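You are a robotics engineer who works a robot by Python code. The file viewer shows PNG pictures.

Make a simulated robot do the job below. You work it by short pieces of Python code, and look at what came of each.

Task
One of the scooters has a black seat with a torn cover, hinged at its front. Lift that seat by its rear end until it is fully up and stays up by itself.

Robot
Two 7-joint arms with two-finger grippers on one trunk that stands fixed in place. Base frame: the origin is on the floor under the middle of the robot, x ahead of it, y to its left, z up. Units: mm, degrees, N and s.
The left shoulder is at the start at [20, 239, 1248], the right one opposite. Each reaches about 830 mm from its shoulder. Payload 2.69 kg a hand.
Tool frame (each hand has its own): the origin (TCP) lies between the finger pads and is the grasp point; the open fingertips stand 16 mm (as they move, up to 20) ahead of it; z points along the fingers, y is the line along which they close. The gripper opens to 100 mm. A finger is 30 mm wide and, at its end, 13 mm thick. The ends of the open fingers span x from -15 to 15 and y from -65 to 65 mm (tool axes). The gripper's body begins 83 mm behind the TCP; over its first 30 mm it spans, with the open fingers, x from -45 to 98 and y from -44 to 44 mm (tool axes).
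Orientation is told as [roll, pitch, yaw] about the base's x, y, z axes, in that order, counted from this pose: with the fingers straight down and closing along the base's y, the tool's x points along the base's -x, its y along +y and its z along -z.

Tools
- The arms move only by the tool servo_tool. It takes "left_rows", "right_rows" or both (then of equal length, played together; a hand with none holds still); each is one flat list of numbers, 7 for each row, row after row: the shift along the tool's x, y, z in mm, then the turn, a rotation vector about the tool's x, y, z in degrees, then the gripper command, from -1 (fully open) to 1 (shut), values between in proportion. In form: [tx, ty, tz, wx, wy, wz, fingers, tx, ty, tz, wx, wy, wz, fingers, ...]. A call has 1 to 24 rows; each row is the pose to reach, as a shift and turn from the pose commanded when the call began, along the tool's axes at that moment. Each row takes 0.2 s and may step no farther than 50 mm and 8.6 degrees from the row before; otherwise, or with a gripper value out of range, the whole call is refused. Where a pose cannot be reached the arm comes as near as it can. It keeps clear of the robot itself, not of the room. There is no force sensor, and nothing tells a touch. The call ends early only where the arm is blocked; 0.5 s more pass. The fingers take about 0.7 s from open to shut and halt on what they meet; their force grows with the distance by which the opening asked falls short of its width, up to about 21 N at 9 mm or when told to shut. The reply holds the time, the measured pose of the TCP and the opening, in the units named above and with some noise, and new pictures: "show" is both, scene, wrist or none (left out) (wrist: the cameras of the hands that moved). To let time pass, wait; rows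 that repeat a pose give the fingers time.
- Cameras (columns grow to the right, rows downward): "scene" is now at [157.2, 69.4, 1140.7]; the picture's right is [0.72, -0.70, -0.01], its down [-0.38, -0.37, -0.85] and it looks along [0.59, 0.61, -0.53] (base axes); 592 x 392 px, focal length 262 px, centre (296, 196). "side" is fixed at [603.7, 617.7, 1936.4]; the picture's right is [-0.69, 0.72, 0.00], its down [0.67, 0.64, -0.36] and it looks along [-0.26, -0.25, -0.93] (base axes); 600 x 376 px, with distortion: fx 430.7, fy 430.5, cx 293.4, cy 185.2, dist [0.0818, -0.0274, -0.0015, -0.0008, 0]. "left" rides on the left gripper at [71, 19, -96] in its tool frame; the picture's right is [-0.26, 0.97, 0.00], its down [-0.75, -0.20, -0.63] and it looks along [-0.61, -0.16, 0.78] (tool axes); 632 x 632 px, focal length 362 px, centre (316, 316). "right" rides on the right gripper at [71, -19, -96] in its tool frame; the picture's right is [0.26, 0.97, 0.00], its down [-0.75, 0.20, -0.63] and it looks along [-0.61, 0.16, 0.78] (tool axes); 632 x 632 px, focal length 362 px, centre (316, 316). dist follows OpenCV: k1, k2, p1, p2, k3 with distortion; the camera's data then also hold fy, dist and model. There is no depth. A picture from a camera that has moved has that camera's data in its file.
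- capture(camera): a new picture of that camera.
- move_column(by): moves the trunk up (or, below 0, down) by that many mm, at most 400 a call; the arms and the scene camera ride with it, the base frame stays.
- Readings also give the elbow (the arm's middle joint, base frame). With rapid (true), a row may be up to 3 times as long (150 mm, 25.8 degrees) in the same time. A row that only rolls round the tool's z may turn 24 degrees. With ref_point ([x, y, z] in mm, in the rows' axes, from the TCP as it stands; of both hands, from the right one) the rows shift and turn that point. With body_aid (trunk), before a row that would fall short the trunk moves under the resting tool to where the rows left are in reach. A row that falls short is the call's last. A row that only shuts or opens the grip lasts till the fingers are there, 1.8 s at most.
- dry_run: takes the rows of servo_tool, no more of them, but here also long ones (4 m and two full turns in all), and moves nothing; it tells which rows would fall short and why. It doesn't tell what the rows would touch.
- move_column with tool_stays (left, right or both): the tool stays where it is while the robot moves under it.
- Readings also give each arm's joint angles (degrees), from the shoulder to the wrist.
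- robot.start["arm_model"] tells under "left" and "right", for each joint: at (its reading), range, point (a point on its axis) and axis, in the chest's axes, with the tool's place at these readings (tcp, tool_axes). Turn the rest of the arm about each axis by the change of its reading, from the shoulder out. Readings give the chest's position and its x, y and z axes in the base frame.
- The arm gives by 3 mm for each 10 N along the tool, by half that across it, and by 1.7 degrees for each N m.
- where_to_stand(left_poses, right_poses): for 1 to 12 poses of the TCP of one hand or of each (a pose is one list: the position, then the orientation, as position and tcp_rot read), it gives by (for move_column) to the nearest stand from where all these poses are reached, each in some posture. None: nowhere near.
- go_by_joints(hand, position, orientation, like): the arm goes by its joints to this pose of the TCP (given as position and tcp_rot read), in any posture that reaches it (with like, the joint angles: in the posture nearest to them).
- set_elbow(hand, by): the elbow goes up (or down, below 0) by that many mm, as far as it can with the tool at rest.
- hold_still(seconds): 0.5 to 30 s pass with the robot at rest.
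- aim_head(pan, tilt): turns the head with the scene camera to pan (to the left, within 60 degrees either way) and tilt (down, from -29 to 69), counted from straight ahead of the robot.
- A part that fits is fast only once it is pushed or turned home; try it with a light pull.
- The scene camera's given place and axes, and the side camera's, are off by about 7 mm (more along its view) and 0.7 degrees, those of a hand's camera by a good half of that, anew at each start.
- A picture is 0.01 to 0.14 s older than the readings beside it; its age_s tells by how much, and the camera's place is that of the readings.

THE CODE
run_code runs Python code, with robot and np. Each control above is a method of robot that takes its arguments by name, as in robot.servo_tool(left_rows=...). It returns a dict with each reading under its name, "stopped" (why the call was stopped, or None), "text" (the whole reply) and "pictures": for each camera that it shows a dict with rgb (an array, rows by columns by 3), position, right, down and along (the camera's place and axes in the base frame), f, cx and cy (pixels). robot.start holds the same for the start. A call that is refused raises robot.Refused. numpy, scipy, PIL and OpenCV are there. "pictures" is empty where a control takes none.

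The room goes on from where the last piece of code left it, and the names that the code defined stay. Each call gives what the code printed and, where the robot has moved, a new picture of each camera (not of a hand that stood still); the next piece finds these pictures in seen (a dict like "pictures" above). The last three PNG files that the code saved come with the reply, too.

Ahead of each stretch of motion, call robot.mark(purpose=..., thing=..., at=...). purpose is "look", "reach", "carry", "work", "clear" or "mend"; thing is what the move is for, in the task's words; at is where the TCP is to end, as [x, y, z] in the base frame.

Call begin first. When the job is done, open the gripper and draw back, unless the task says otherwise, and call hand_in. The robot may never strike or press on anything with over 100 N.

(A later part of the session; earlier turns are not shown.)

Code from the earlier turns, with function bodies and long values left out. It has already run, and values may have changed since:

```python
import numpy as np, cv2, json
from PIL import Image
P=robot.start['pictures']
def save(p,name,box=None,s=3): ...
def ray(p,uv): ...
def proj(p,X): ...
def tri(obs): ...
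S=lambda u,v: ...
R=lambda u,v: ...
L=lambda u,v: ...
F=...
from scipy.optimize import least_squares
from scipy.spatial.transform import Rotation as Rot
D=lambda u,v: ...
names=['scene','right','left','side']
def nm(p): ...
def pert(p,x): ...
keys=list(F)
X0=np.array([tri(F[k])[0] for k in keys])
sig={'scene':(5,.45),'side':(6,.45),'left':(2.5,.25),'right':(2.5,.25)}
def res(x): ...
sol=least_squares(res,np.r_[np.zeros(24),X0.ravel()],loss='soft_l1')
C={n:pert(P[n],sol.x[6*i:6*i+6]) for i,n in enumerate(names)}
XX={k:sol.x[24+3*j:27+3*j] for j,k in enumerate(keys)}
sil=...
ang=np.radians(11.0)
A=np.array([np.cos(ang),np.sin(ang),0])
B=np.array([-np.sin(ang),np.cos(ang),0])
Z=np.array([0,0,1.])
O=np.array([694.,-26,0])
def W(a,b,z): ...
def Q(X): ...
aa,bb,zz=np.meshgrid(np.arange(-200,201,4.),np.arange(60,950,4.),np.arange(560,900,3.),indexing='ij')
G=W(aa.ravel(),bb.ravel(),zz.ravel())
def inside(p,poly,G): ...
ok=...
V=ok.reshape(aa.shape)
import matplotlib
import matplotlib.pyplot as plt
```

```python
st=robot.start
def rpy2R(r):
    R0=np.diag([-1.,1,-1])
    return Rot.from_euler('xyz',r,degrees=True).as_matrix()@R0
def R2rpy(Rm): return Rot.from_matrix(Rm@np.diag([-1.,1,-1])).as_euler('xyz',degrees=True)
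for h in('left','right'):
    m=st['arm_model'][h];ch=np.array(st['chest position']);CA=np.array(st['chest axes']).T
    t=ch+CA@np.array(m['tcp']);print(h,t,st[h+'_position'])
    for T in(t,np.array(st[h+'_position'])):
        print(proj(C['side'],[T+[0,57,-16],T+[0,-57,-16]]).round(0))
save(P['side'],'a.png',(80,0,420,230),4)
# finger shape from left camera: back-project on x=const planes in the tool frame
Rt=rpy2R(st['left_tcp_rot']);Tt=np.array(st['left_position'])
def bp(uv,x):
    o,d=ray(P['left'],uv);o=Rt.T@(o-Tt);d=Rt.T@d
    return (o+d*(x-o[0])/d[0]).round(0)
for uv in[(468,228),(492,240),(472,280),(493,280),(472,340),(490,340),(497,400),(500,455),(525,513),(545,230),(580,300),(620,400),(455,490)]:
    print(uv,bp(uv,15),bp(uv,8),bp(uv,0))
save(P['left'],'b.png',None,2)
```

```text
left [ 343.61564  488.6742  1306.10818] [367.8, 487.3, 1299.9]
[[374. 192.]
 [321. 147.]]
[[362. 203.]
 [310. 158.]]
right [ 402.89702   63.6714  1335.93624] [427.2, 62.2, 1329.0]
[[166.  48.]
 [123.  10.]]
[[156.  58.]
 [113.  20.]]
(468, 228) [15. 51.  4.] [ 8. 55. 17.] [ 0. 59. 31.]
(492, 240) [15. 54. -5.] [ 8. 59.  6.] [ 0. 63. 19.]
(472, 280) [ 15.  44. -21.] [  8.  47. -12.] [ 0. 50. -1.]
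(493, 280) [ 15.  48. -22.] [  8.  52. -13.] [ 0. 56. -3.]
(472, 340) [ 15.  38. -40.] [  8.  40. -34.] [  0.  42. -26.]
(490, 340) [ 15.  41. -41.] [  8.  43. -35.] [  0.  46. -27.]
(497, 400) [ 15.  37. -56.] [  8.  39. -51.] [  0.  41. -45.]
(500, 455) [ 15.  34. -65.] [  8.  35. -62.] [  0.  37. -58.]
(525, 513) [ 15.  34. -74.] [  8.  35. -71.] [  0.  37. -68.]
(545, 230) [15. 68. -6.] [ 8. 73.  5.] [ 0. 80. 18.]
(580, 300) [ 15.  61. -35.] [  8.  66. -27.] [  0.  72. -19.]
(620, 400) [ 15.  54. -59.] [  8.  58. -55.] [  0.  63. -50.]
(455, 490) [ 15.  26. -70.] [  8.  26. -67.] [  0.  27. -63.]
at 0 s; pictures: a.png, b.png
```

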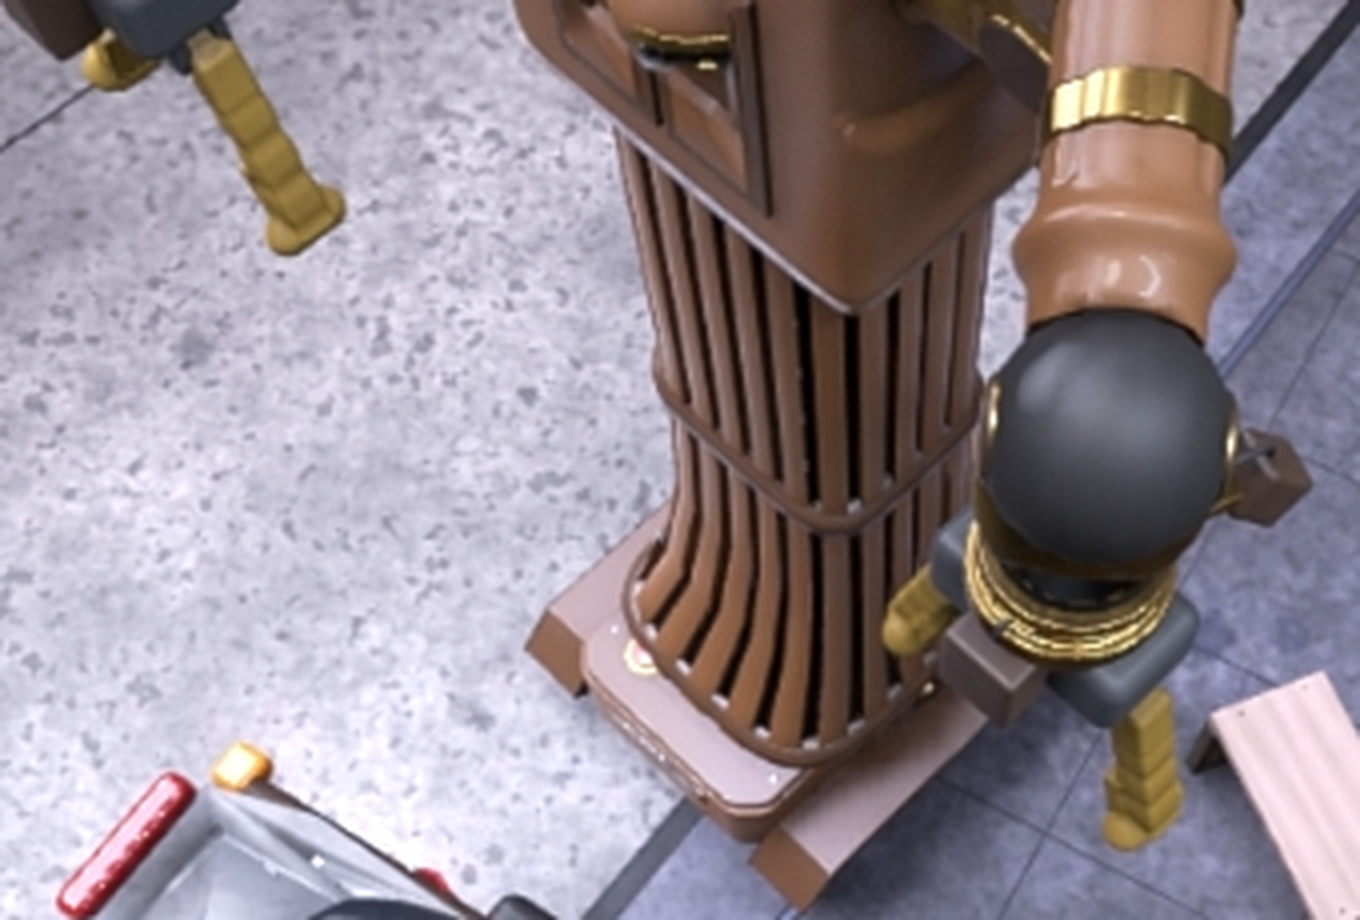

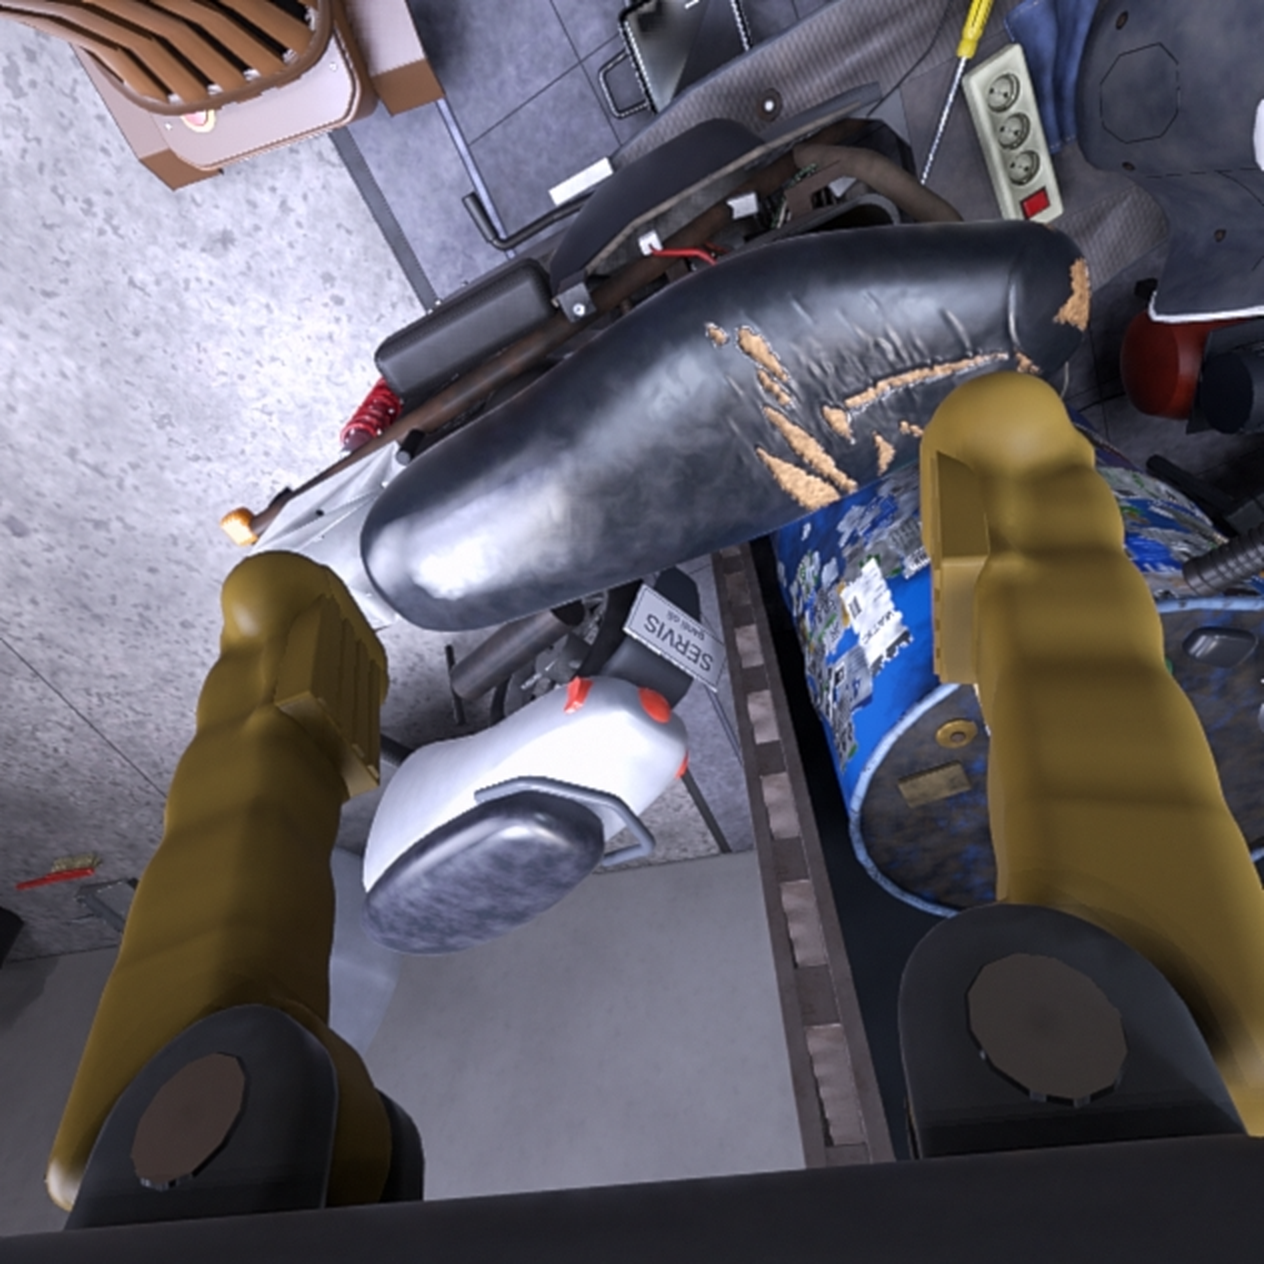

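```python
def fk(h,q,dz=0):
    m=st['arm_model'][h];T=np.eye(4);pts=[]
    for i in range(7):
        p=np.array(m['point'][i]);ax=np.array(m['axis'][i]);ax/=np.linalg.norm(ax)
        pts.append(T[:3,:3]@p+T[:3,3])
        Rm=Rot.from_rotvec(ax*np.radians(q[i]-m['at'][i])).as_matrix()
        M=np.eye(4);M[:3,:3]=Rm;M[:3,3]=p-Rm@p;T=T@M
    t=T[:3,:3]@np.array(m['tcp'])+T[:3,3];Rm=T[:3,:3]@np.array(m['tool_axes']).T
    Rc=Rot.from_euler('y',1.97,degrees=True).as_matrix();c=Rc@np.array([-0.9,0,1248+dz])
    return c+Rc@t,Rc@Rm,[c+Rc@p for p in pts]
q0=np.array(st['left_joint angles'])
print(fk('left',q0)[:2]);print(fk('right',st['right_joint angles'])[0])
rng=np.array(st['arm_model']['left']['range'])
def ik(T,Rm,qs,dz=0,h='left',w=0.02):
    def f(q):
        t,r,_=fk(h,q,dz)
        return np.r_[t-T,3*np.degrees(Rot.from_matrix(r@Rm.T).as_rotvec()),w*(q-qs)]
    s=least_squares(f,np.clip(qs,rng[:,0]+2.1,rng[:,1]-2.1),bounds=(rng[:,0]+2,rng[:,1]-2),max_nfev=60)
    return s.x,np.linalg.norm(s.fun[:6])
for e in(2,10,20,30):
    q=q0.copy();q[3]=e;p=fk('left',q)[2];print(e,np.linalg.norm(p[5]-p[1]))
def toolR(psi,phi,sgn=1):
    psi,phi=np.radians([psi,phi])
    z=np.cos(phi)*(np.cos(psi)*A+np.sin(psi)*B)+np.sin(phi)*Z
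    x=sgn*(np.sin(psi)*A-np.cos(psi)*B)
    return np.stack([x,np.cross(z,x),z],1)
def lift(th): return Rot.from_rotvec(-A*np.radians(th)).as_matrix()
print(lift(90)@(-B), toolR(0,0), R2rpy(toolR(0,0)))
Hn=W(0,820,660)
Tg=W(-35,195,745)
for dz in(-100,-150,-200):
  for psi,phi in((0,0),(15,10),(30,10),(15,20)):
    Rg=toolR(psi,phi);q=np.array([40,10,0,70,0,0,0.]);out=[]
    for th in range(0,101,10):
        q,e=ik(Hn+lift(th)@(Tg-Hn),lift(th)@Rg,q,dz);out.append(int(e))
        if th in(0,50,90): out.append(q.round(0).astype(int).tolist())
    print(dz,psi,phi,out)
```

```text
(array([ 365.89263515,  487.35537847, 1300.03157515]), array([[-9.99991550e-01, -5.03647337e-04, -6.14126464e-04],
       [-4.91367450e-04,  9.99998982e-01, -3.46745827e-03],
       [ 6.15830749e-04, -3.46869742e-03, -9.99990780e-01]]))
[ 425.87688148   62.4546775  1328.76729903]
2 620.9592447120475
10 622.8179641447147
20 620.8814589636602
30 614.2272375822265
[ 3.14163911e-17 -4.55009743e-17  1.00000000e+00] [[ 0.190809    0.          0.98162718]
 [-0.98162718  0.          0.190809  ]
 [ 0.         -1.          0.        ]] [-90.   0. 101.]
-100 0 0 [0, [66, 6, 41, 59, -12, 81, 57], 0, 0, 0, 0, 0, [129, 81, 57, 118, 9, 47, 48], 0, 0, 0, 15, [122, 68, 75, 11, 156, 47, -72], 78]
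-100 15 10 [0, [54, -11, 25, 23, 12, 82, 58], 0, 0, 0, 0, 0, [144, 64, 38, 118, 18, 70, 58], 0, 0, 0, 8, [131, 64, 59, 11, 137, 46, -52], 74]
-100 30 10 [18, [51, -16, 31, 11, 18, 81, 48], 36, 87, 128, 153, 154, [111, 8, 85, 4, 49, 89, -2], 129, 86, 31, 27, [125, 61, 115, 11, 70, 58, -41], 92]
-100 15 20 [16, [45, -10, 55, 11, -25, 80, 56], 37, 89, 133, 166, 181, [99, 2, 90, 4, 7, 84, 37], 168, 125, 69, 6, [122, 58, 145, 4, 51, 46, -46], 60]
-150 0 0 [0, [72, 13, 48, 72, -15, 84, 49], 0, 0, 0, 0, 0, [125, 80, 71, 115, 20, 48, 37], 0, 0, 0, 24, [125, 66, 94, 11, 130, 47, -64], 85]
-150 15 10 [0, [67, -2, 39, 50, 2, 94, 54], 0, 0, 0, 0, 0, [131, 68, 63, 115, 24, 72, 42], 0, 0, 0, 21, [133, 62, 79, 11, 112, 47, -46], 84]
-150 30 10 [0, [58, -15, 30, 21, 22, 89, 47], 0, 0, 0, 0, 0, [137, 59, 58, 108, 40, 83, 39], 0, 0, 0, 41, [136, 59, 75, 11, 100, 54, -38], 103]
-150 15 20 [0, [59, -9, 27, 30, 6, 93, 58], 0, 0, 0, 0, 0, [139, 60, 47, 115, 17, 80, 56], 0, 0, 0, 6, [134, 59, 68, 11, 111, 42, -37], 71]
-200 0 0 [0, [76, 18, 53, 82, -16, 86, 43], 0, 0, 0, 0, 0, [124, 77, 79, 111, 30, 49, 27], 0, 0, 0, 36, [128, 63, 113, 11, 105, 47, -58], 95]
-200 15 10 [0, [73, 4, 46, 65, -3, 99, 47], 0, 0, 0, 0, 0, [126, 67, 78, 110, 29, 74, 32], 0, 0, 0, 36, [134, 59, 101, 11, 87, 48, -41], 97]
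-200 30 10 [0, [72, -7, 40, 47, 17, 101, 46], 0, 0, 0, 0, 0, [132, 58, 73, 102, 41, 86, 29], 0, 0, 1, 57, [137, 56, 96, 11, 77, 55, -36], 116]
-200 15 20 [0, [66, 3, 50, 53, -16, 101, 46], 0, 0, 0, 0, 0, [116, 64, 85, 111, 16, 83, 36], 0, 0, 0, 22, [132, 57, 108, 11, 70, 45, -33], 84]
at 0 s; pictures: none, as the robot has not moved
```

```python
def pose(r,h='left'): return np.array(r[h+'_position'],float),rpy2R(r[h+'_tcp_rot'])
def rows_for(T0,R0,poses,grip):
    out=[]
    g=np.broadcast_to(grip,(len(poses),))
    for (T,Rm),gi in zip(poses,g):
        out+=list(R0.T@(T-T0))+list(np.degrees(Rot.from_matrix(R0.T@Rm).as_rotvec()))+[gi]
    return [float(x) for x in out]
def ease(n):
    s=np.arange(1,n+1)/n; return s*s*(3-2*s)
def interp(T0,R0,T1,R1,n,bulge=np.zeros(3)):
    rv=Rot.from_matrix(R0.T@R1).as_rotvec()
    return [(T0+(T1-T0)*s+4*s*(1-s)*bulge,R0@Rot.from_rotvec(rv*s).as_matrix()) for s in ease(n)]
Rpre=toolR(15,3);Tpre=W(-40,190,748)-95*Rpre[:,2]
print(Tpre,Q(Tpre),R2rpy(Rpre))
poses=[list(Hn+lift(th)@(W(-40,190,748)-Hn))+list(R2rpy(lift(th)@Rpre)) for th in(0,30,60,80)]+[list(Tpre)+list(R2rpy(Rpre))]
print(robot.where_to_stand(left_poses=[[float(x) for x in p] for p in poses])['text'])
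robot.mark(purpose='reach',thing='rear end of the torn black seat',at=[float(x) for x in Tpre])
r=robot.move_column(by=-110);print(r['text'])
T0,R0=pose(r)
path=interp(T0,R0,Tpre,Rpre,24)
print(robot.dry_run(left_rows=rows_for(T0,R0,path,-1))['text'])
```

```text
[533.21278691 111.28861948 743.02808416] [-131.63719556  165.44588745  743.02808416] [-93.   0. 116.]
by: None
clock: 2.5
left_position: [366.6, 487.0, 1188.2]
left_tcp_rot: [-0.3, 0.1, 0.0]
left_opening: 99.9
left_joint angles: [168.0, 8.9, -37.0, 88.9, 1.0, -75.7, -38.1]
left_elbow: [107.6, 305.1, 1441.9]
right_position: [425.6, 62.8, 1219.1]
right_tcp_rot: [-0.2, 0.2, 0.0]
right_opening: 100.0
right_joint angles: [150.9, -13.6, 44.7, 59.2, -12.0, -90.4, 45.0]
right_elbow: [187.6, -143.5, 1398.8]
trunk travel left (down, up): [-365.0, 325.0]
chest position: [19.1, 1.6, 1138.8]
chest axes: [[0.9999, -0.0001, -0.0172], [0.0001, 1.0, -0.0001], [0.0172, 0.0001, 0.9999]]
head pan, tilt: [40.2, 31.4]
every row is in reach
at 3 s; pictures: scene, right, left, side
```

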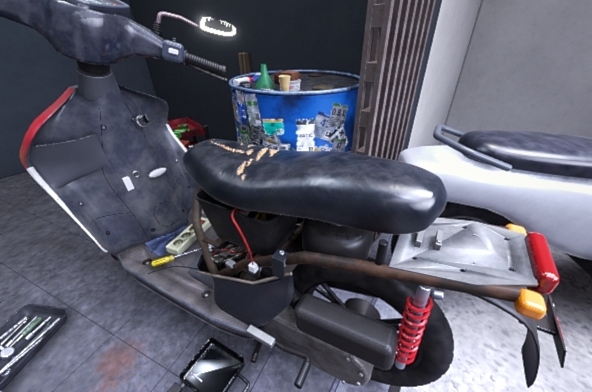

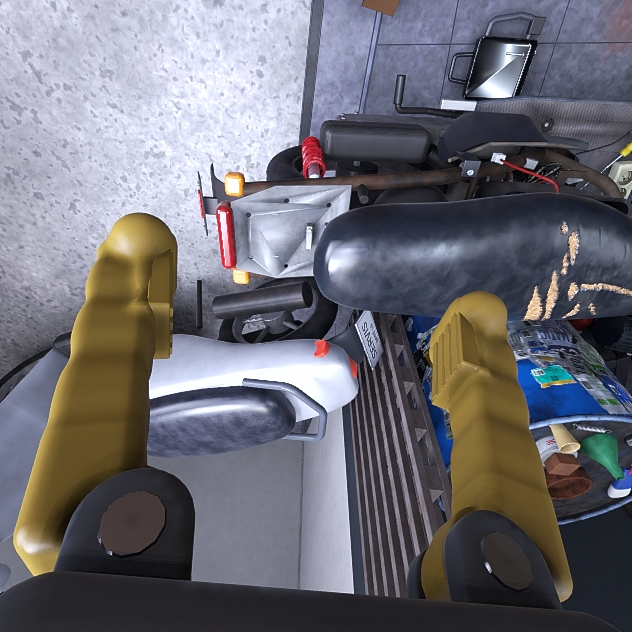

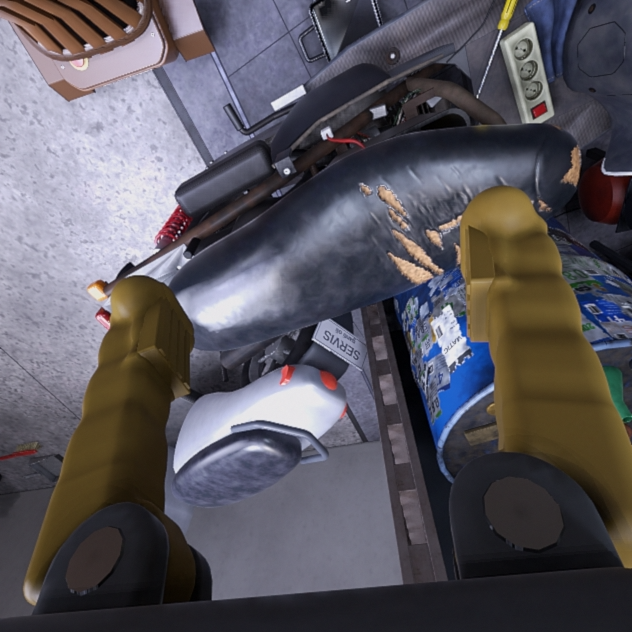

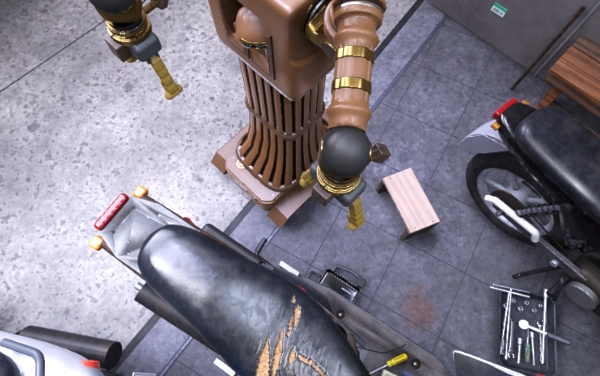

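```python
P1=dict(seen)
def wts(pl):
    return robot.where_to_stand(left_poses=[[float(x) for x in list(T)+list(R2rpy(Rm))] for T,Rm in pl])['text']
for psi,phi in((0,0),(0,10),(15,3),(15,12),(-15,5)):
    Rg=toolR(psi,phi)
    print(psi,phi,[(th,wts([(Hn+lift(th)@(W(-40,190,748)-Hn),lift(th)@Rg)])) for th in(0,30,60,70,80,85,90)])
save(P1['scene'],'a.png',(160,110,570,330),4)
save(P1['right'],'b.png',(180,110,632,350),3.5)
save(P1['left'],'c.png',(100,70,600,370),3)
```

```text
code9:7: UserWarning: Gimbal lock detected. Setting third angle to zero since it is not possible to uniquely determine all angles.
  print(psi,phi,[(th,wts([(Hn+lift(th)@(W(-40,190,748)-Hn),lift(th)@Rg)])) for th in(0,30,60,70,80,85,90)])
0 0 [(0, 'by: -200.0'), (30, 'by: 0.0'), (60, 'by: 0.0'), (70, 'by: 0.0'), (80, 'by: 100.0'), (85, 'by: None'), (90, 'by: None')]
0 10 [(0, 'by: -200.0'), (30, 'by: 0.0'), (60, 'by: 0.0'), (70, 'by: 0.0'), (80, 'by: 100.0'), (85, 'by: 100.0'), (90, 'by: None')]
15 3 [(0, 'by: -200.0'), (30, 'by: 0.0'), (60, 'by: 0.0'), (70, 'by: 0.0'), (80, 'by: 200.0'), (85, 'by: 200.0'), (90, 'by: None')]
15 12 [(0, 'by: -300.0'), (30, 'by: 0.0'), (60, 'by: 0.0'), (70, 'by: 0.0'), (80, 'by: 200.0'), (85, 'by: 200.0'), (90, 'by: None')]
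-15 5 [(0, 'by: -200.0'), (30, 'by: 0.0'), (60, 'by: 0.0'), (70, 'by: 0.0'), (80, 'by: 100.0'), (85, 'by: 100.0'), (90, 'by: None')]
at 3 s; pictures: scene, side, a.png, b.png, c.png
```

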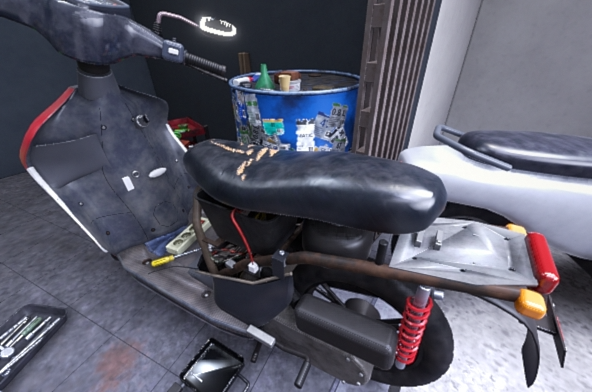

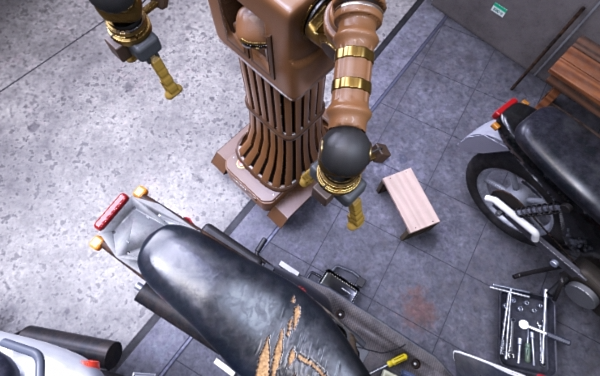

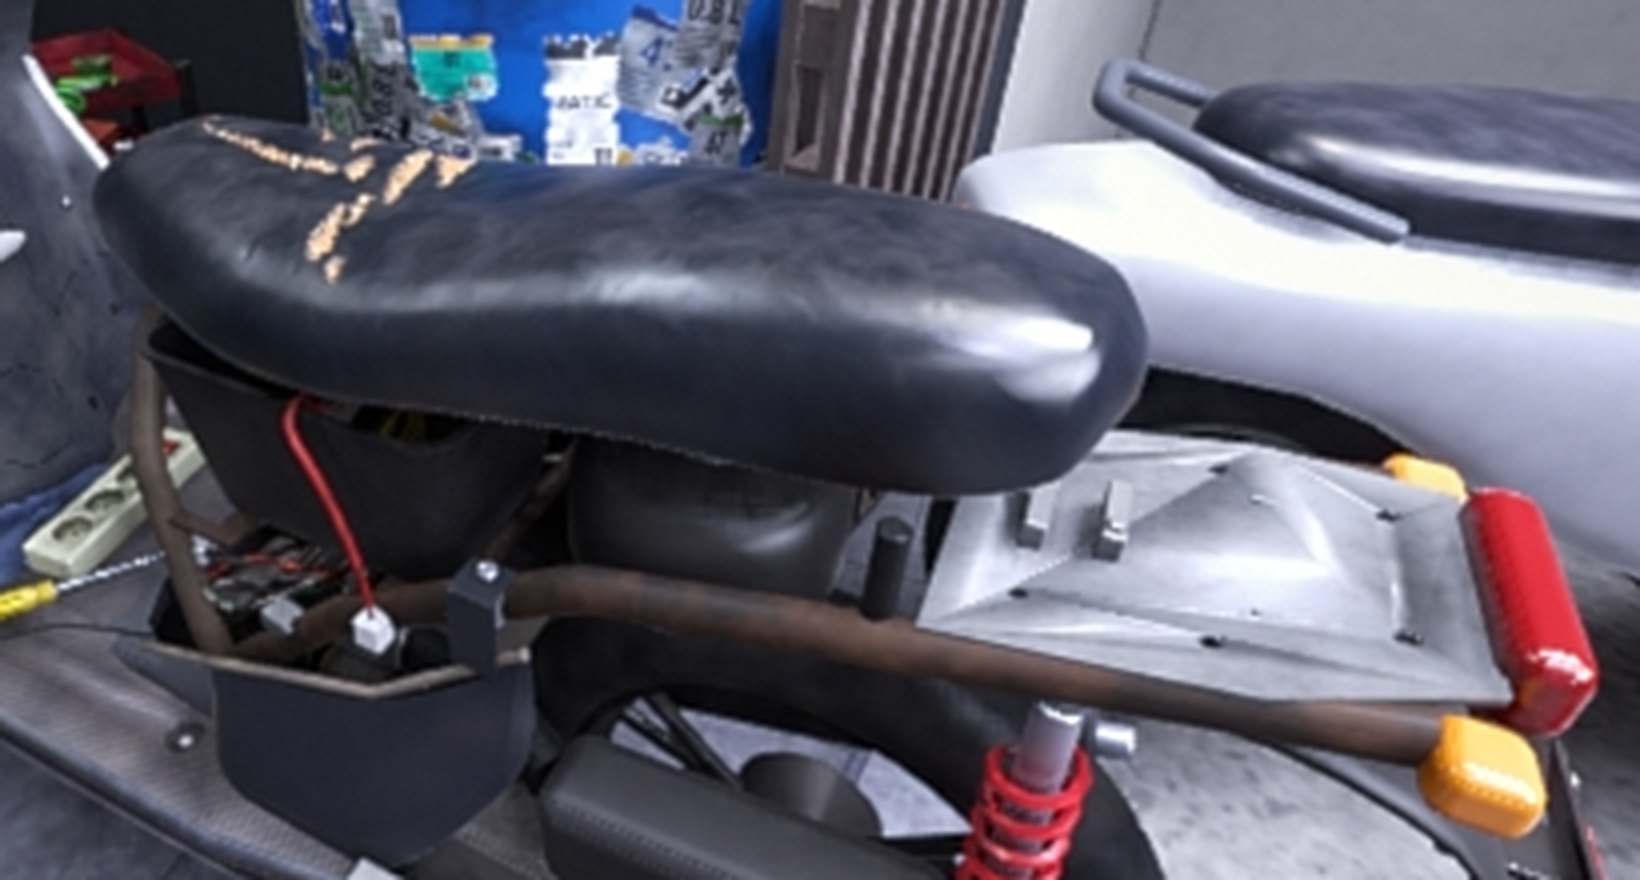

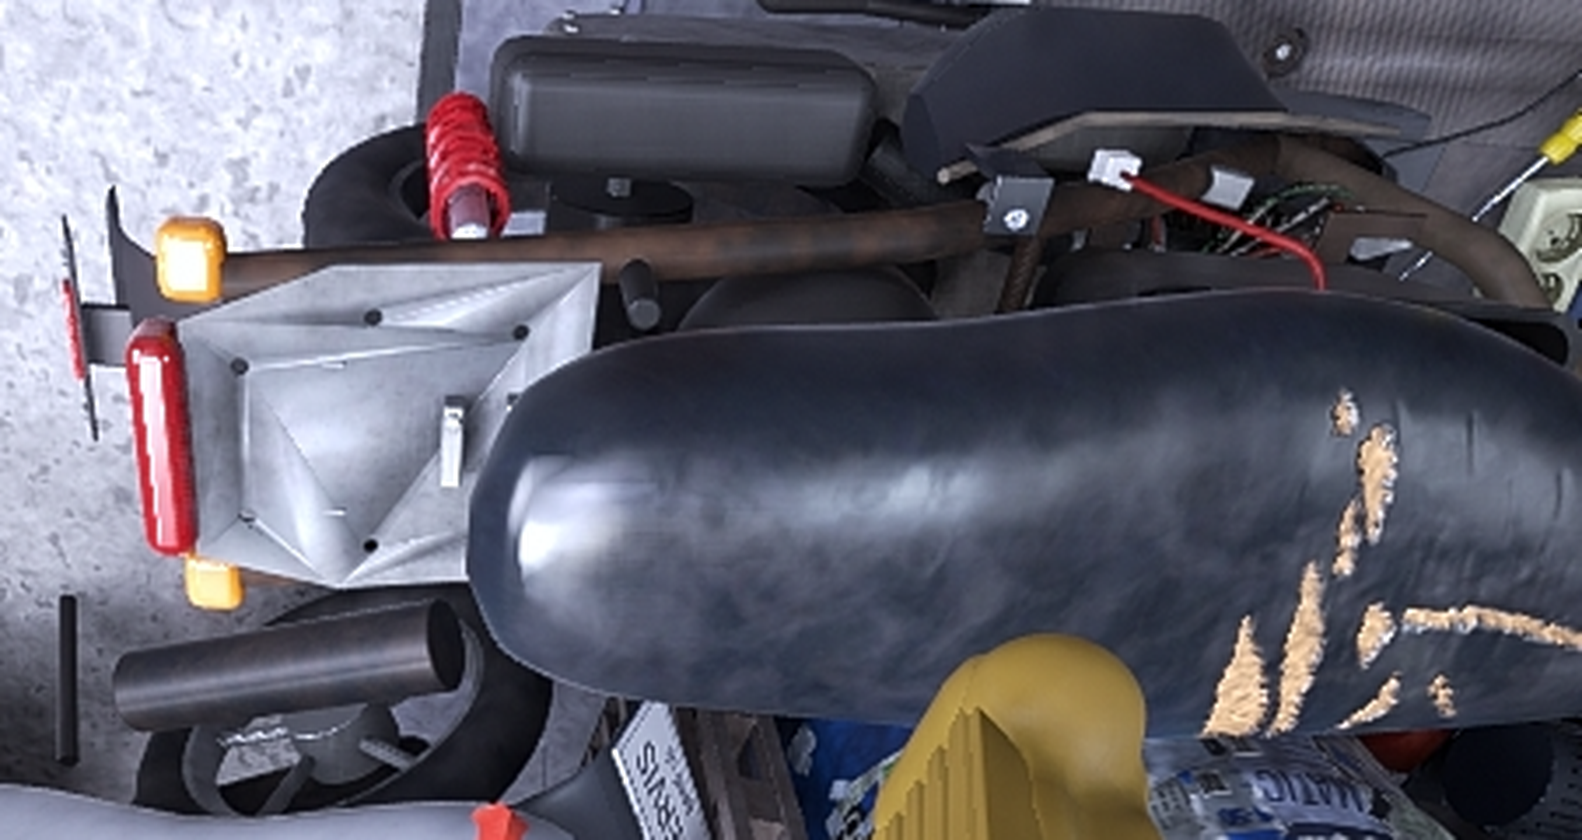

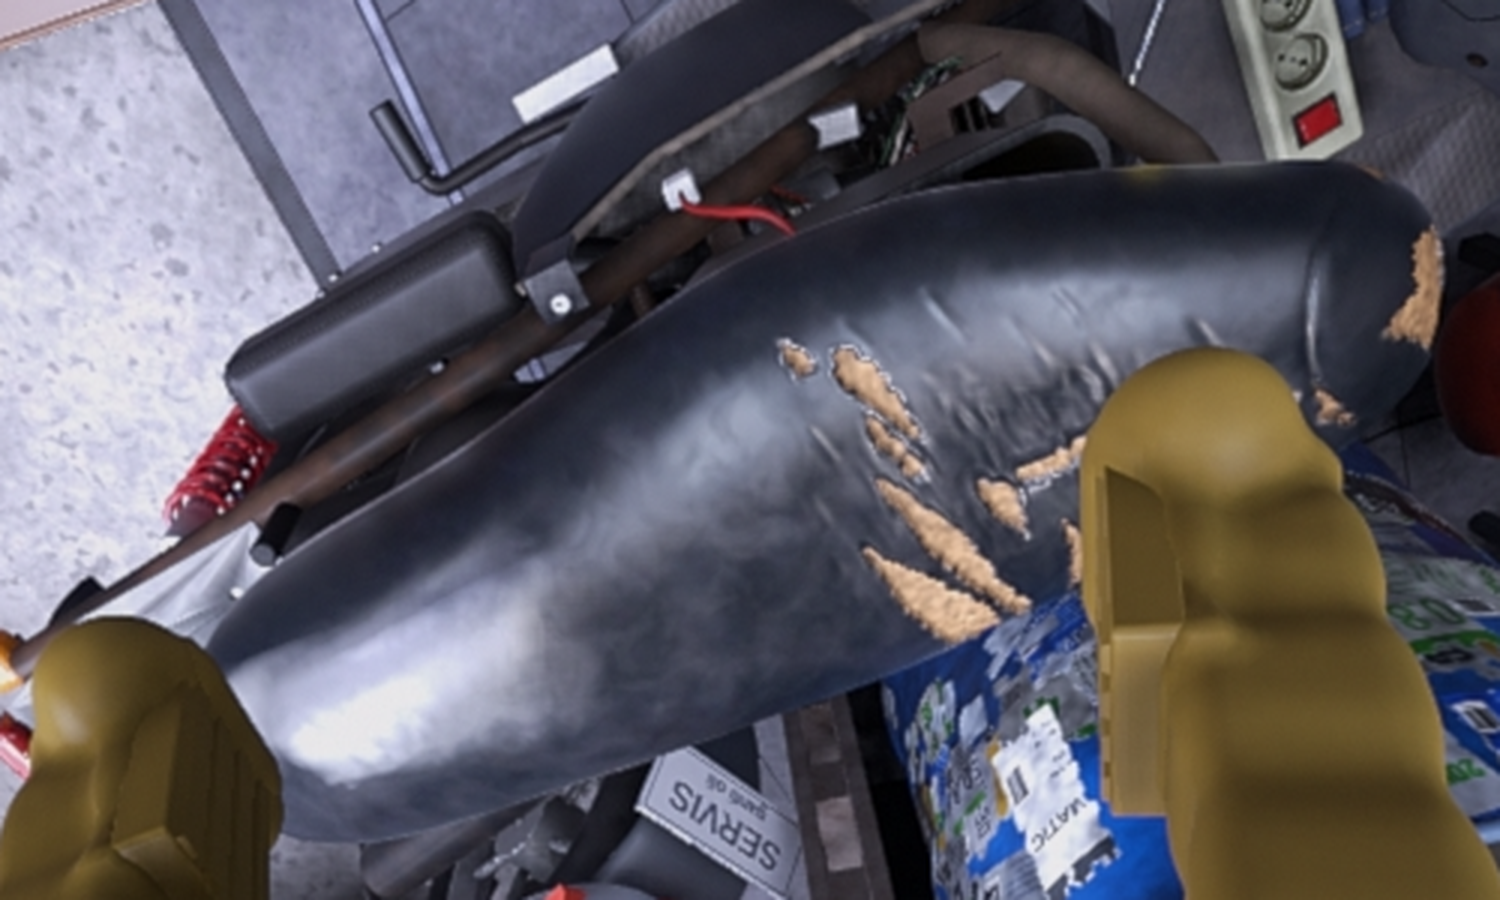

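```python
def corr(p,n):
    # carry the start's mount correction over to a later picture of the same camera
    p0=P[n];c=C[n]
    M0=np.stack([p0['right'],p0['down'],p0['along']],1);Mc=np.stack([c['right'],c['down'],c['along']],1)
    M=np.stack([p['right'],p['down'],p['along']],1)
    Mn=M@np.linalg.inv(M0)@Mc;q=dict(p)
    q['position']=np.array(p['position'])+M@np.linalg.inv(M0)@(c['position']-p0['position'])
    q['right'],q['down'],q['along']=Mn.T
    return q
C1={n:corr(P1[n],n) for n in('scene','right','left')}
chk={'scene':({'dot':(333,268),'bolt':(487,570),'post':(892,527),'ind':(1482,775),'hole1':(1212,641),'hole4':(1218,470),'hole2':(1018,593)},4,(160,110)),
'right':({'dot':(1345,412),'bolt':(1016,217),'post':(644,313),'ind':(190,260),'hole1':(373,317),'hole4':(370,545),'hole2':(521,331)},3.5,(180,110)),
'left':({'dot':(796,359),'bolt':(560,303),'post':(264,552)},3,(100,70))}
for n,(d,s,o) in chk.items():
    print(n,[(proj(C1[n],XX[k])[0]-(np.array(v)/s+o)).round(1).tolist() for k,v in d.items()])
sil1={'scene':np.array([(93,200),(105,170),(150,135),(210,116),(270,120),(340,137),(420,150),(480,162),(560,165),(700,165),(800,175),(900,192),(980,210),(1060,238),(1110,265),(1135,300),(1148,345),(1143,385),(1120,422),(1085,460),(1050,483),(1000,492),(940,495),(880,490),(800,478),(700,457),(600,437),(500,422),(400,407),(300,393),(240,370),(190,337),(150,298),(110,250)])/4+(160,110),
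'right':np.array([(467,550),(470,490),(488,440),(515,400),(560,365),(620,342),(700,329),(800,324),(900,322),(1000,314),(1100,303),(1200,294),(1300,290),(1400,303),(1480,335),(1582,385),(1900,500),(1900,700),(1582,715),(1400,733),(1200,737),(900,724),(800,716),(700,707),(620,697),(560,683),(515,658),(485,620),(472,585)])/3.5+(180,110)}
for n in sil1: ok&=inside(C1[n],sil1[n],G)
V=ok.reshape(aa.shape)
for c in(0,4,8):
  sh=c//2; Vm=np.roll(V[::-1],sh,0); Vs=V&Vm
  print('centre',c)
  for j in list(range(22,40,3))+[45,60]:
    s=Vs[:,j]
    if not s.any(): continue
    def zr(a):
        i=int((a+200)/4);cc=zz[i,j][s[i]]
        return (int(cc.min()),int(cc.max())) if len(cc) else None
    print(int(bb[0,j,0]),aa[:,j][s].min(),[(a,zr(a)) for a in(0,-20,-32,-44,-56,-68)])
Rg=toolR(15,3);Tg=W(-40,190,748)
pl=[path[7],path[15],path[23]]+[(Hn+lift(th)@(Tg-Hn),lift(th)@Rg) for th in(0,10,20,30,40,50,60,70,75,80,84,88,92)]
print(robot.dry_run(left_rows=rows_for(T0,R0,pl,-1))['text'])
```

```text
scene [[-0.6, 0.5], [-0.4, 0.1], [-0.1, 0.6], [-0.4, -2.1], [-1.2, -1.1], [-0.7, -1.0], [-0.7, -0.9]]
right [[-0.1, 0.7], [-0.4, 0.7], [0.1, -0.6], [-0.5, -1.2], [0.0, 0.1], [-0.3, 0.0], [-0.2, 0.2]]
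left [[-0.8, -0.3], [0.1, 0.2], [-0.6, 0.3]]
centre 0
160 -40.0 [(0, (689, 773)), (-20, (707, 770)), (-32, (719, 755)), (-44, None), (-56, None), (-68, None)]
172 -56.0 [(0, (671, 794)), (-20, (686, 788)), (-32, (695, 782)), (-44, (707, 767)), (-56, (722, 737)), (-68, None)]
184 -64.0 [(0, (662, 803)), (-20, (677, 794)), (-32, (686, 788)), (-44, (695, 782)), (-56, (707, 773)), (-68, None)]
196 -72.0 [(0, (656, 806)), (-20, (671, 797)), (-32, (680, 791)), (-44, (689, 788)), (-56, (698, 782)), (-68, (710, 758))]
208 -76.0 [(0, (650, 809)), (-20, (665, 800)), (-32, (674, 794)), (-44, (683, 788)), (-56, (692, 785)), (-68, (701, 776))]
240 -84.0 [(0, (638, 812)), (-20, (653, 806)), (-32, (662, 800)), (-44, (671, 794)), (-56, (680, 788)), (-68, (689, 785))]
300 -92.0 [(0, (626, 815)), (-20, (641, 806)), (-32, (650, 800)), (-44, (659, 794)), (-56, (668, 791)), (-68, (677, 785))]
centre 4
160 -40.0 [(0, (689, 773)), (-20, (707, 770)), (-32, (719, 755)), (-44, None), (-56, None), (-68, None)]
172 -56.0 [(0, (671, 794)), (-20, (686, 785)), (-32, (695, 779)), (-44, (707, 767)), (-56, (722, 737)), (-68, None)]
184 -64.0 [(0, (662, 800)), (-20, (677, 791)), (-32, (686, 785)), (-44, (695, 779)), (-56, (707, 773)), (-68, None)]
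196 -72.0 [(0, (656, 803)), (-20, (671, 794)), (-32, (680, 788)), (-44, (689, 782)), (-56, (698, 779)), (-68, (710, 758))]
208 -76.0 [(0, (650, 806)), (-20, (665, 797)), (-32, (674, 791)), (-44, (683, 785)), (-56, (692, 782)), (-68, (701, 776))]
240 -84.0 [(0, (638, 809)), (-20, (653, 800)), (-32, (662, 797)), (-44, (671, 791)), (-56, (680, 785)), (-68, (689, 782))]
300 -92.0 [(0, (626, 809)), (-20, (641, 803)), (-32, (650, 797)), (-44, (659, 791)), (-56, (668, 788)), (-68, (677, 782))]
centre 8
160 -40.0 [(0, (689, 773)), (-20, (707, 770)), (-32, (719, 755)), (-44, None), (-56, None), (-68, None)]
172 -56.0 [(0, (671, 791)), (-20, (686, 782)), (-32, (695, 776)), (-44, (707, 767)), (-56, (722, 737)), (-68, None)]
184 -64.0 [(0, (662, 794)), (-20, (677, 785)), (-32, (686, 782)), (-44, (695, 776)), (-56, (707, 770)), (-68, None)]
196 -72.0 [(0, (656, 800)), (-20, (671, 791)), (-32, (680, 785)), (-44, (689, 779)), (-56, (698, 776)), (-68, (710, 758))]
208 -76.0 [(0, (650, 803)), (-20, (665, 794)), (-32, (674, 788)), (-44, (683, 782)), (-56, (692, 776)), (-68, (701, 767))]
240 -84.0 [(0, (638, 806)), (-20, (653, 797)), (-32, (662, 794)), (-44, (671, 788)), (-56, (680, 782)), (-68, (689, 776))]
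300 -92.0 [(0, (626, 806)), (-20, (641, 800)), (-32, (650, 794)), (-44, (659, 788)), (-56, (668, 782)), (-68, (677, 779))]
left hand would fall short: row 12, 15, 16 (row 12: the arm is stretched; short by 46.0 mm and 290.0 degrees; no clear posture reaches the last pose from here; with body_aid the robot looks for a place from which the rows are in reach)
at 3 s; pictures: scene, side
```

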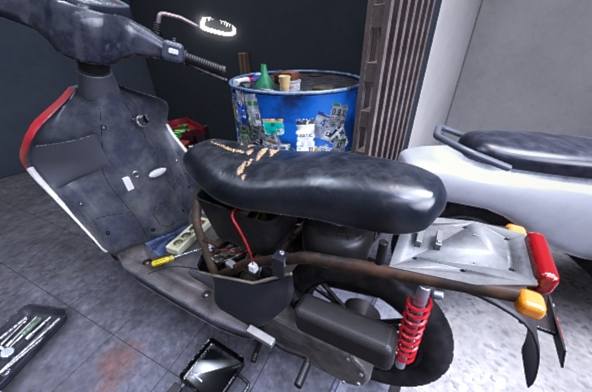

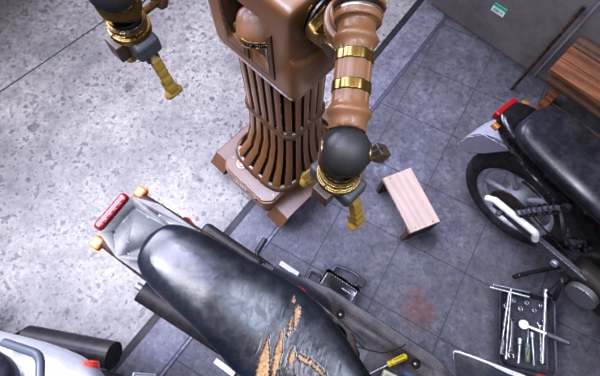

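```python
Rpre=toolR(15,3);Tpre=W(-40,190,745)-95*Rpre[:,2]
path=interp(T0,R0,Tpre,Rpre,24)
robot.mark(purpose='reach',thing='rear end of the torn black seat',at=[float(x) for x in Tpre])
r=robot.servo_tool(left_rows=rows_for(T0,R0,path,-1));print(r['text'])
Tc,Rc=Tpre.copy(),Rpre.copy()
print(Tpre,R2rpy(Rpre))
```

```text
clock: 8.5
left_position: [533.0, 110.9, 742.1]
left_tcp_rot: [-93.2, 0.1, 115.9]
left_opening: 99.9
left_joint angles: [55.4, 3.0, 57.8, 64.7, -16.1, 105.6, 42.5]
left_elbow: [277.7, 228.9, 943.8]
right_position: [425.5, 62.6, 1219.1]
right_tcp_rot: [-0.2, 0.2, 0.0]
right_opening: 100.0
right_joint angles: [151.0, -13.5, 44.7, 59.5, -12.0, -90.1, 45.0]
right_elbow: [187.1, -143.2, 1400.7]
left joints allow a turn about the tool's z of: [230.0, -150.0]
trunk travel left (down, up): [-365.0, 325.0]
chest position: [18.8, -0.3, 1138.8]
chest axes: [[0.9999, -0.0003, -0.0173], [0.0003, 1.0, 0.0], [0.0173, 0.0, 0.9999]]
head pan, tilt: [40.1, 31.4]
[533.21278691 111.28861948 740.02808416] [-93.   0. 116.]
at 8 s; pictures: scene, left, side
```

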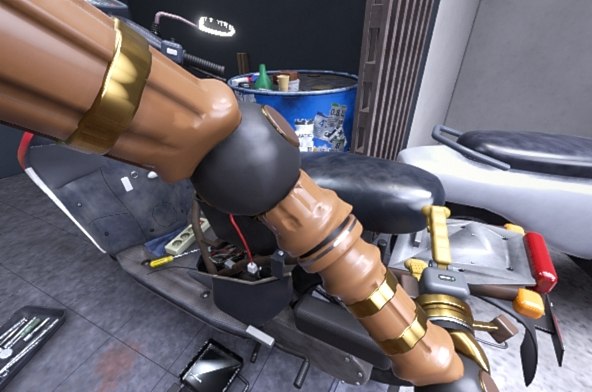

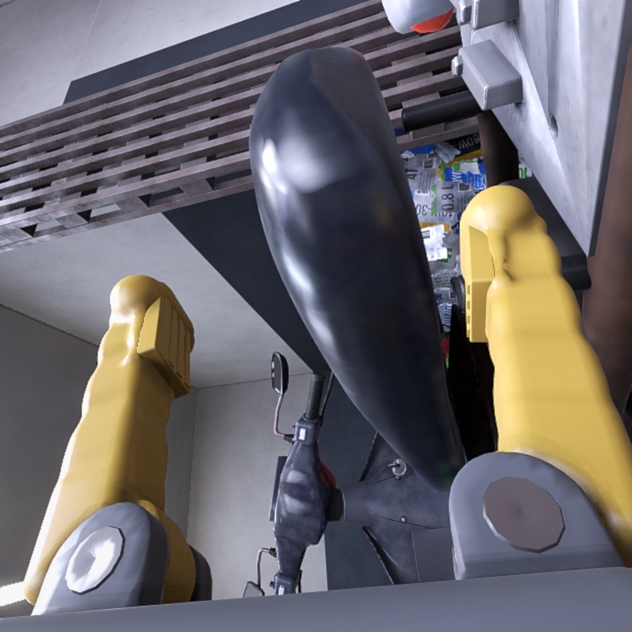

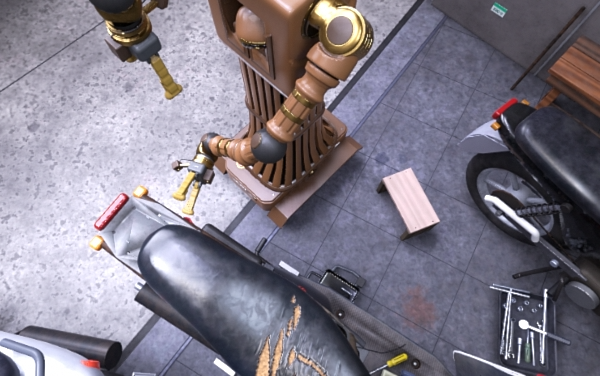

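```python
P2=dict(seen);c2=corr(P2['left'],'left')
print(Q(c2['position']))
# rectified side view: virtual level camera at the same place
def rect(p,yaw,f=900,w=1400,h=900,pitch=0):
    y=np.radians(yaw);pt=np.radians(pitch);al=(np.cos(y)*A+np.sin(y)*B)*np.cos(pt)+np.sin(pt)*Z;rt=np.cross(al,Z);rt/=np.linalg.norm(rt);dn=np.cross(al,rt)
    v={'position':p['position'],'right':rt,'down':dn,'along':al,'f':f,'cx':w/2,'cy':h/2}
    u,vv=np.meshgrid(np.arange(w),np.arange(h))
    d=al+((u-w/2)/f)[...,None]*rt+((vv-h/2)/f)[...,None]*dn
    uv=proj(p,p['position']+1000*d.reshape(-1,3)).reshape(h,w,2).astype(np.float32)-0.5
    v['rgb']=cv2.remap(p['rgb'],uv[...,0],uv[...,1],cv2.INTER_CUBIC);return v
v2=rect(c2,42)
im=(255*(v2['rgb']/255.)**0.6).astype(np.uint8).copy()
for k in('post','latch_near','latch_far','hole2'):
    u=proj(v2,XX[k])[0];cv2.circle(im,(int(u[0]),int(u[1])),5,(255,0,0),2)
Image.fromarray(im).save('a.png')
```

```text
[-204.04406225   74.53547859  716.6148823 ]
at 8 s; pictures: a.png
```

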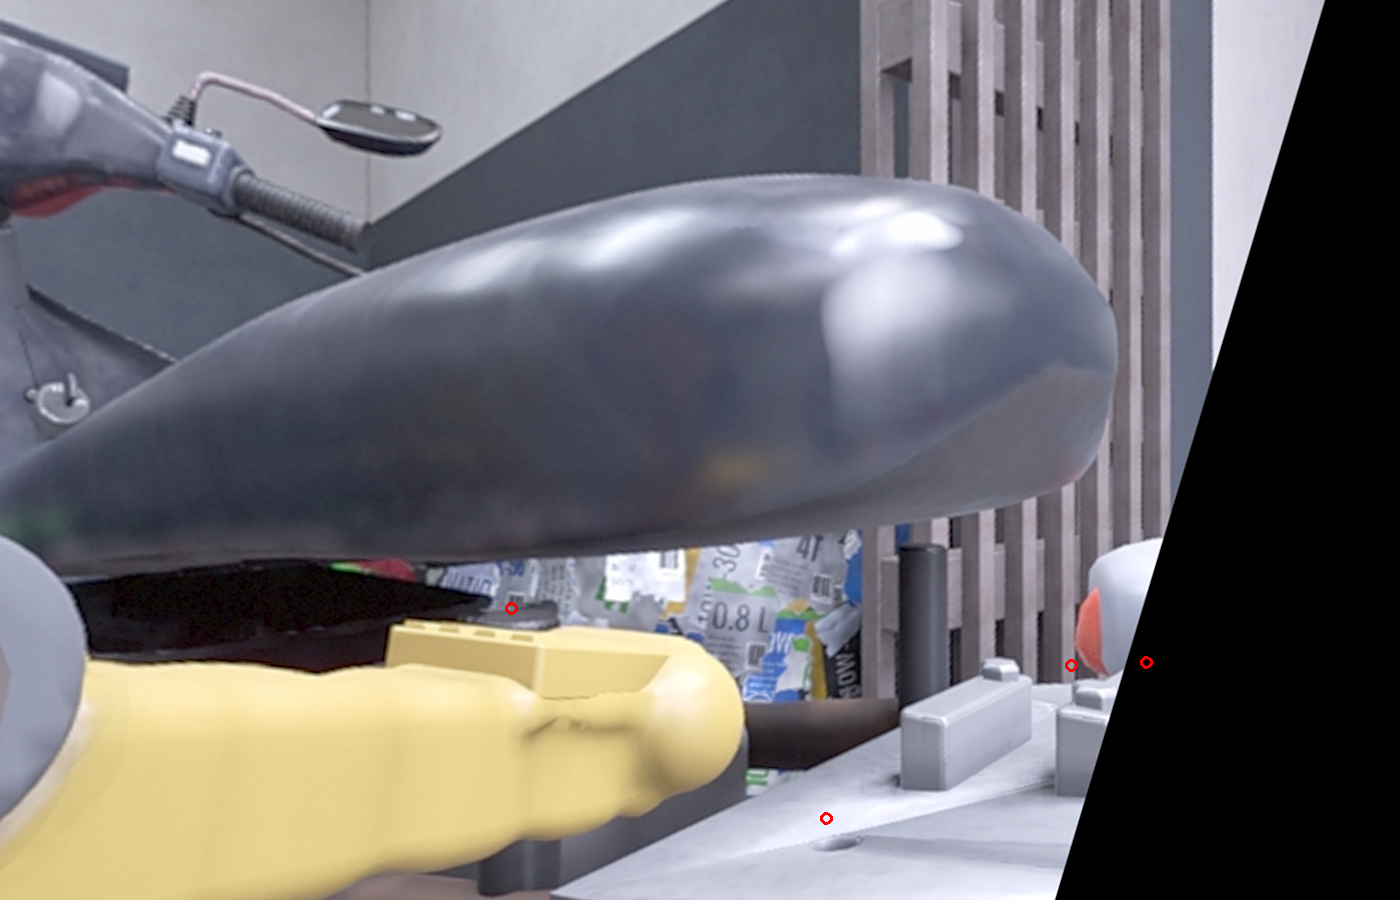

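```python
s2=np.array([(0,480),(80,425),(170,362),(270,310),(370,272),(480,235),(600,200),(700,180),(800,173),(900,178),(970,190),(1030,222),(1080,265),(1110,310),(1117,360),(1110,420),(1090,468),(1040,497),(960,514),(860,528),(760,540),(640,551),(520,557),(400,559),(250,562),(100,572),(0,580)],float)
from scipy.ndimage import map_coordinates
def inside2(p,poly,G,s=2):
    m=np.zeros((3200,3200),np.uint8);cv2.fillPoly(m,[np.round(poly*s).astype(np.int32)],1)
    uv=np.clip(np.round(proj(p,G)*s).astype(int),0,3199)
    return m[uv[:,1],uv[:,0]]>0
def hull(a,b,z,cen=3):
    res=np.ones(a.size,bool)
    for av in(a.ravel(),2*cen-a.ravel()):
        g=W(av,b.ravel(),z.ravel())
        for n in names: res&=inside(C[n],sil[n],g)
        for n in sil1: res&=inside(C1[n],sil1[n],g)
        res&=inside2(v2,s2,g)
    return res.reshape(a.shape)
a3,b3,z3=np.meshgrid(np.arange(-90,11,2.),np.arange(140,300,2.),np.arange(660,820,1.),indexing='ij')
H=hull(a3,b3,z3)
for b in(152,160,166,172,180,190,200,210,220,240):
    j=(b-140)//2
    def zr(a):
        i=(a+90)//2;cc=z3[i,j][H[i,j]]
        return (int(cc.min()),int(cc.max())) if len(cc) else None
    print(b,[(a,zr(a)) for a in(0,-10,-20,-30,-40,-50,-60,-70)])
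# landmarks anew
for k,uv,o in(('hole2',(836,843),[(C['scene'],F['hole2'][0][1]),(C['right'],F['hole2'][1][1])]),('post',(515,609),[(C[nm(p)],u) for p,u in F['post']])):
    X,rr=tri([(v2,uv)]+o);print(k,Q(X).round(0),rr)
X,rr=tri([(v2,(925,716)),(C1['scene'],(1032/4+160,524/4+110))]);print('latch2 near top',Q(X).round(0),rr)
X,rr=tri([(v2,(552,893)),(C1['scene'],(917/4+160,627/4+110)),(C1['right'],(600/3.5+180,264/3.5+110))]);print('plate corner',Q(X).round(0),rr)
```

```text
152 [(0, (712, 762)), (-10, (725, 759)), (-20, (738, 754)), (-30, None), (-40, None), (-50, None), (-60, None), (-70, None)]
160 [(0, (705, 771)), (-10, (706, 770)), (-20, (708, 768)), (-30, (717, 759)), (-40, (735, 747)), (-50, None), (-60, None), (-70, None)]
166 [(0, (704, 775)), (-10, (704, 775)), (-20, (705, 774)), (-30, (706, 772)), (-40, (712, 760)), (-50, (731, 738)), (-60, None), (-70, None)]
172 [(0, (702, 779)), (-10, (703, 778)), (-20, (703, 776)), (-30, (704, 775)), (-40, (704, 773)), (-50, (711, 760)), (-60, None), (-70, None)]
180 [(0, (700, 782)), (-10, (701, 780)), (-20, (701, 779)), (-30, (702, 777)), (-40, (702, 775)), (-50, (703, 773)), (-60, (714, 751)), (-70, None)]
190 [(0, (699, 785)), (-10, (699, 783)), (-20, (699, 781)), (-30, (699, 779)), (-40, (700, 777)), (-50, (700, 775)), (-60, (703, 772)), (-70, None)]
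200 [(0, (697, 788)), (-10, (697, 786)), (-20, (697, 784)), (-30, (697, 782)), (-40, (697, 779)), (-50, (697, 776)), (-60, (698, 774)), (-70, (707, 754))]
210 [(0, (695, 790)), (-10, (695, 788)), (-20, (695, 786)), (-30, (695, 783)), (-40, (696, 781)), (-50, (696, 778)), (-60, (696, 775)), (-70, (701, 771))]
220 [(0, (694, 793)), (-10, (694, 790)), (-20, (694, 787)), (-30, (694, 785)), (-40, (694, 782)), (-50, (694, 779)), (-60, (694, 775)), (-70, (696, 772))]
240 [(0, (691, 796)), (-10, (691, 793)), (-20, (691, 790)), (-30, (691, 787)), (-40, (691, 783)), (-50, (692, 780)), (-60, (692, 776)), (-70, (693, 772))]
hole2 [-57. 172. 641.] [[-1.3, -3.8], [-0.4, 0.5], [-0.4, 0.4]]
post [-89. 232. 683.] [[-2.3, 0.6], [0.0, 0.3], [0.2, 0.3], [-0.1, 0.2]]
latch2 near top [-19. 173. 657.] [[0.9, -0.9], [-0.1, 0.1]]
plate corner [-94. 211. 632.] [[2.3, -3.1], [-0.7, -0.1], [-0.6, -0.2]]
at 8 s; pictures: none, as the robot has not moved
```

```python
S1=lambda u,v:(C1['scene'],(u/4+160,v/4+110));R1=lambda u,v:(C1['right'],(u/3.5+180,v/3.5+110));L1=lambda u,v:(C1['left'],(u/3+100,v/3+70))
S0=lambda u,v:(C['scene'],(u/4+180,v/4+120));R0_=lambda u,v:(C['right'],(u/3.5+180,v/3.5+90));L0=lambda u,v:(C['left'],(u/3+100,v/3+40))
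for k,o in{'boxcorner':[S1(146,348),S0(190,405),R1(1570,318),L1(1075,118),L0(1020,175),R0_(1450,322)],'nosetear':[L1(1420,340),L0(1325,370)],'nosetear2':[L1(1432,232),L0(1318,270)]}.items():
    X,rr=tri(o);print(k,Q(X).round(0),rr)
p=C1['scene'];s=10;box=(165,125,265,235)
im=np.array(Image.fromarray((255*(p['rgb']/255.)**0.6).astype(np.uint8)).crop(box).resize((1000,1100),Image.LANCZOS))
for b in range(740,881,20):
    for z in range(580,741,20):
        u=(proj(p,W(-40,b,z))[0]-box[:2])*s;cv2.circle(im,(int(u[0]),int(u[1])),3,(255,0,0) if (b==800 or z==660) else (0,255,0),-1)
Image.fromarray(im).save('a.png')
Rg=toolR(11,8);Tg=W(-32,186,738)
pl=[(Tg,Rg)]+[(Hn+lift(th)@(Tg-Hn),lift(th)@Rg) for th in(5,10,15,20,25,30,40,50,60,70,75,80,84,88,92)]
print(robot.dry_run(left_rows=rows_for(Tc,Rc,pl,-1))['text'])
```

```text
boxcorner [-94. 753. 630.] [[-1.7, -0.0], [-0.4, 1.6], [0.1, 2.5], [-1.2, 0.9], [-1.4, 0.3], [0.3, 1.4]]
nosetear [ 92. 899. 663.] [[-0.0, -0.0], [-0.1, 0.0]]
nosetear2 [ -2. 872. 732.] [[-0.3, 0.4], [0.2, -0.3]]
left hand would fall short: row 16 (row 16: the arm is stretched; short by 48.0 mm and 4.0 degrees; no clear posture reaches the last pose from here; with body_aid the robot looks for a place from which the rows are in reach)
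at 8 s; pictures: scene, side, a.png
```

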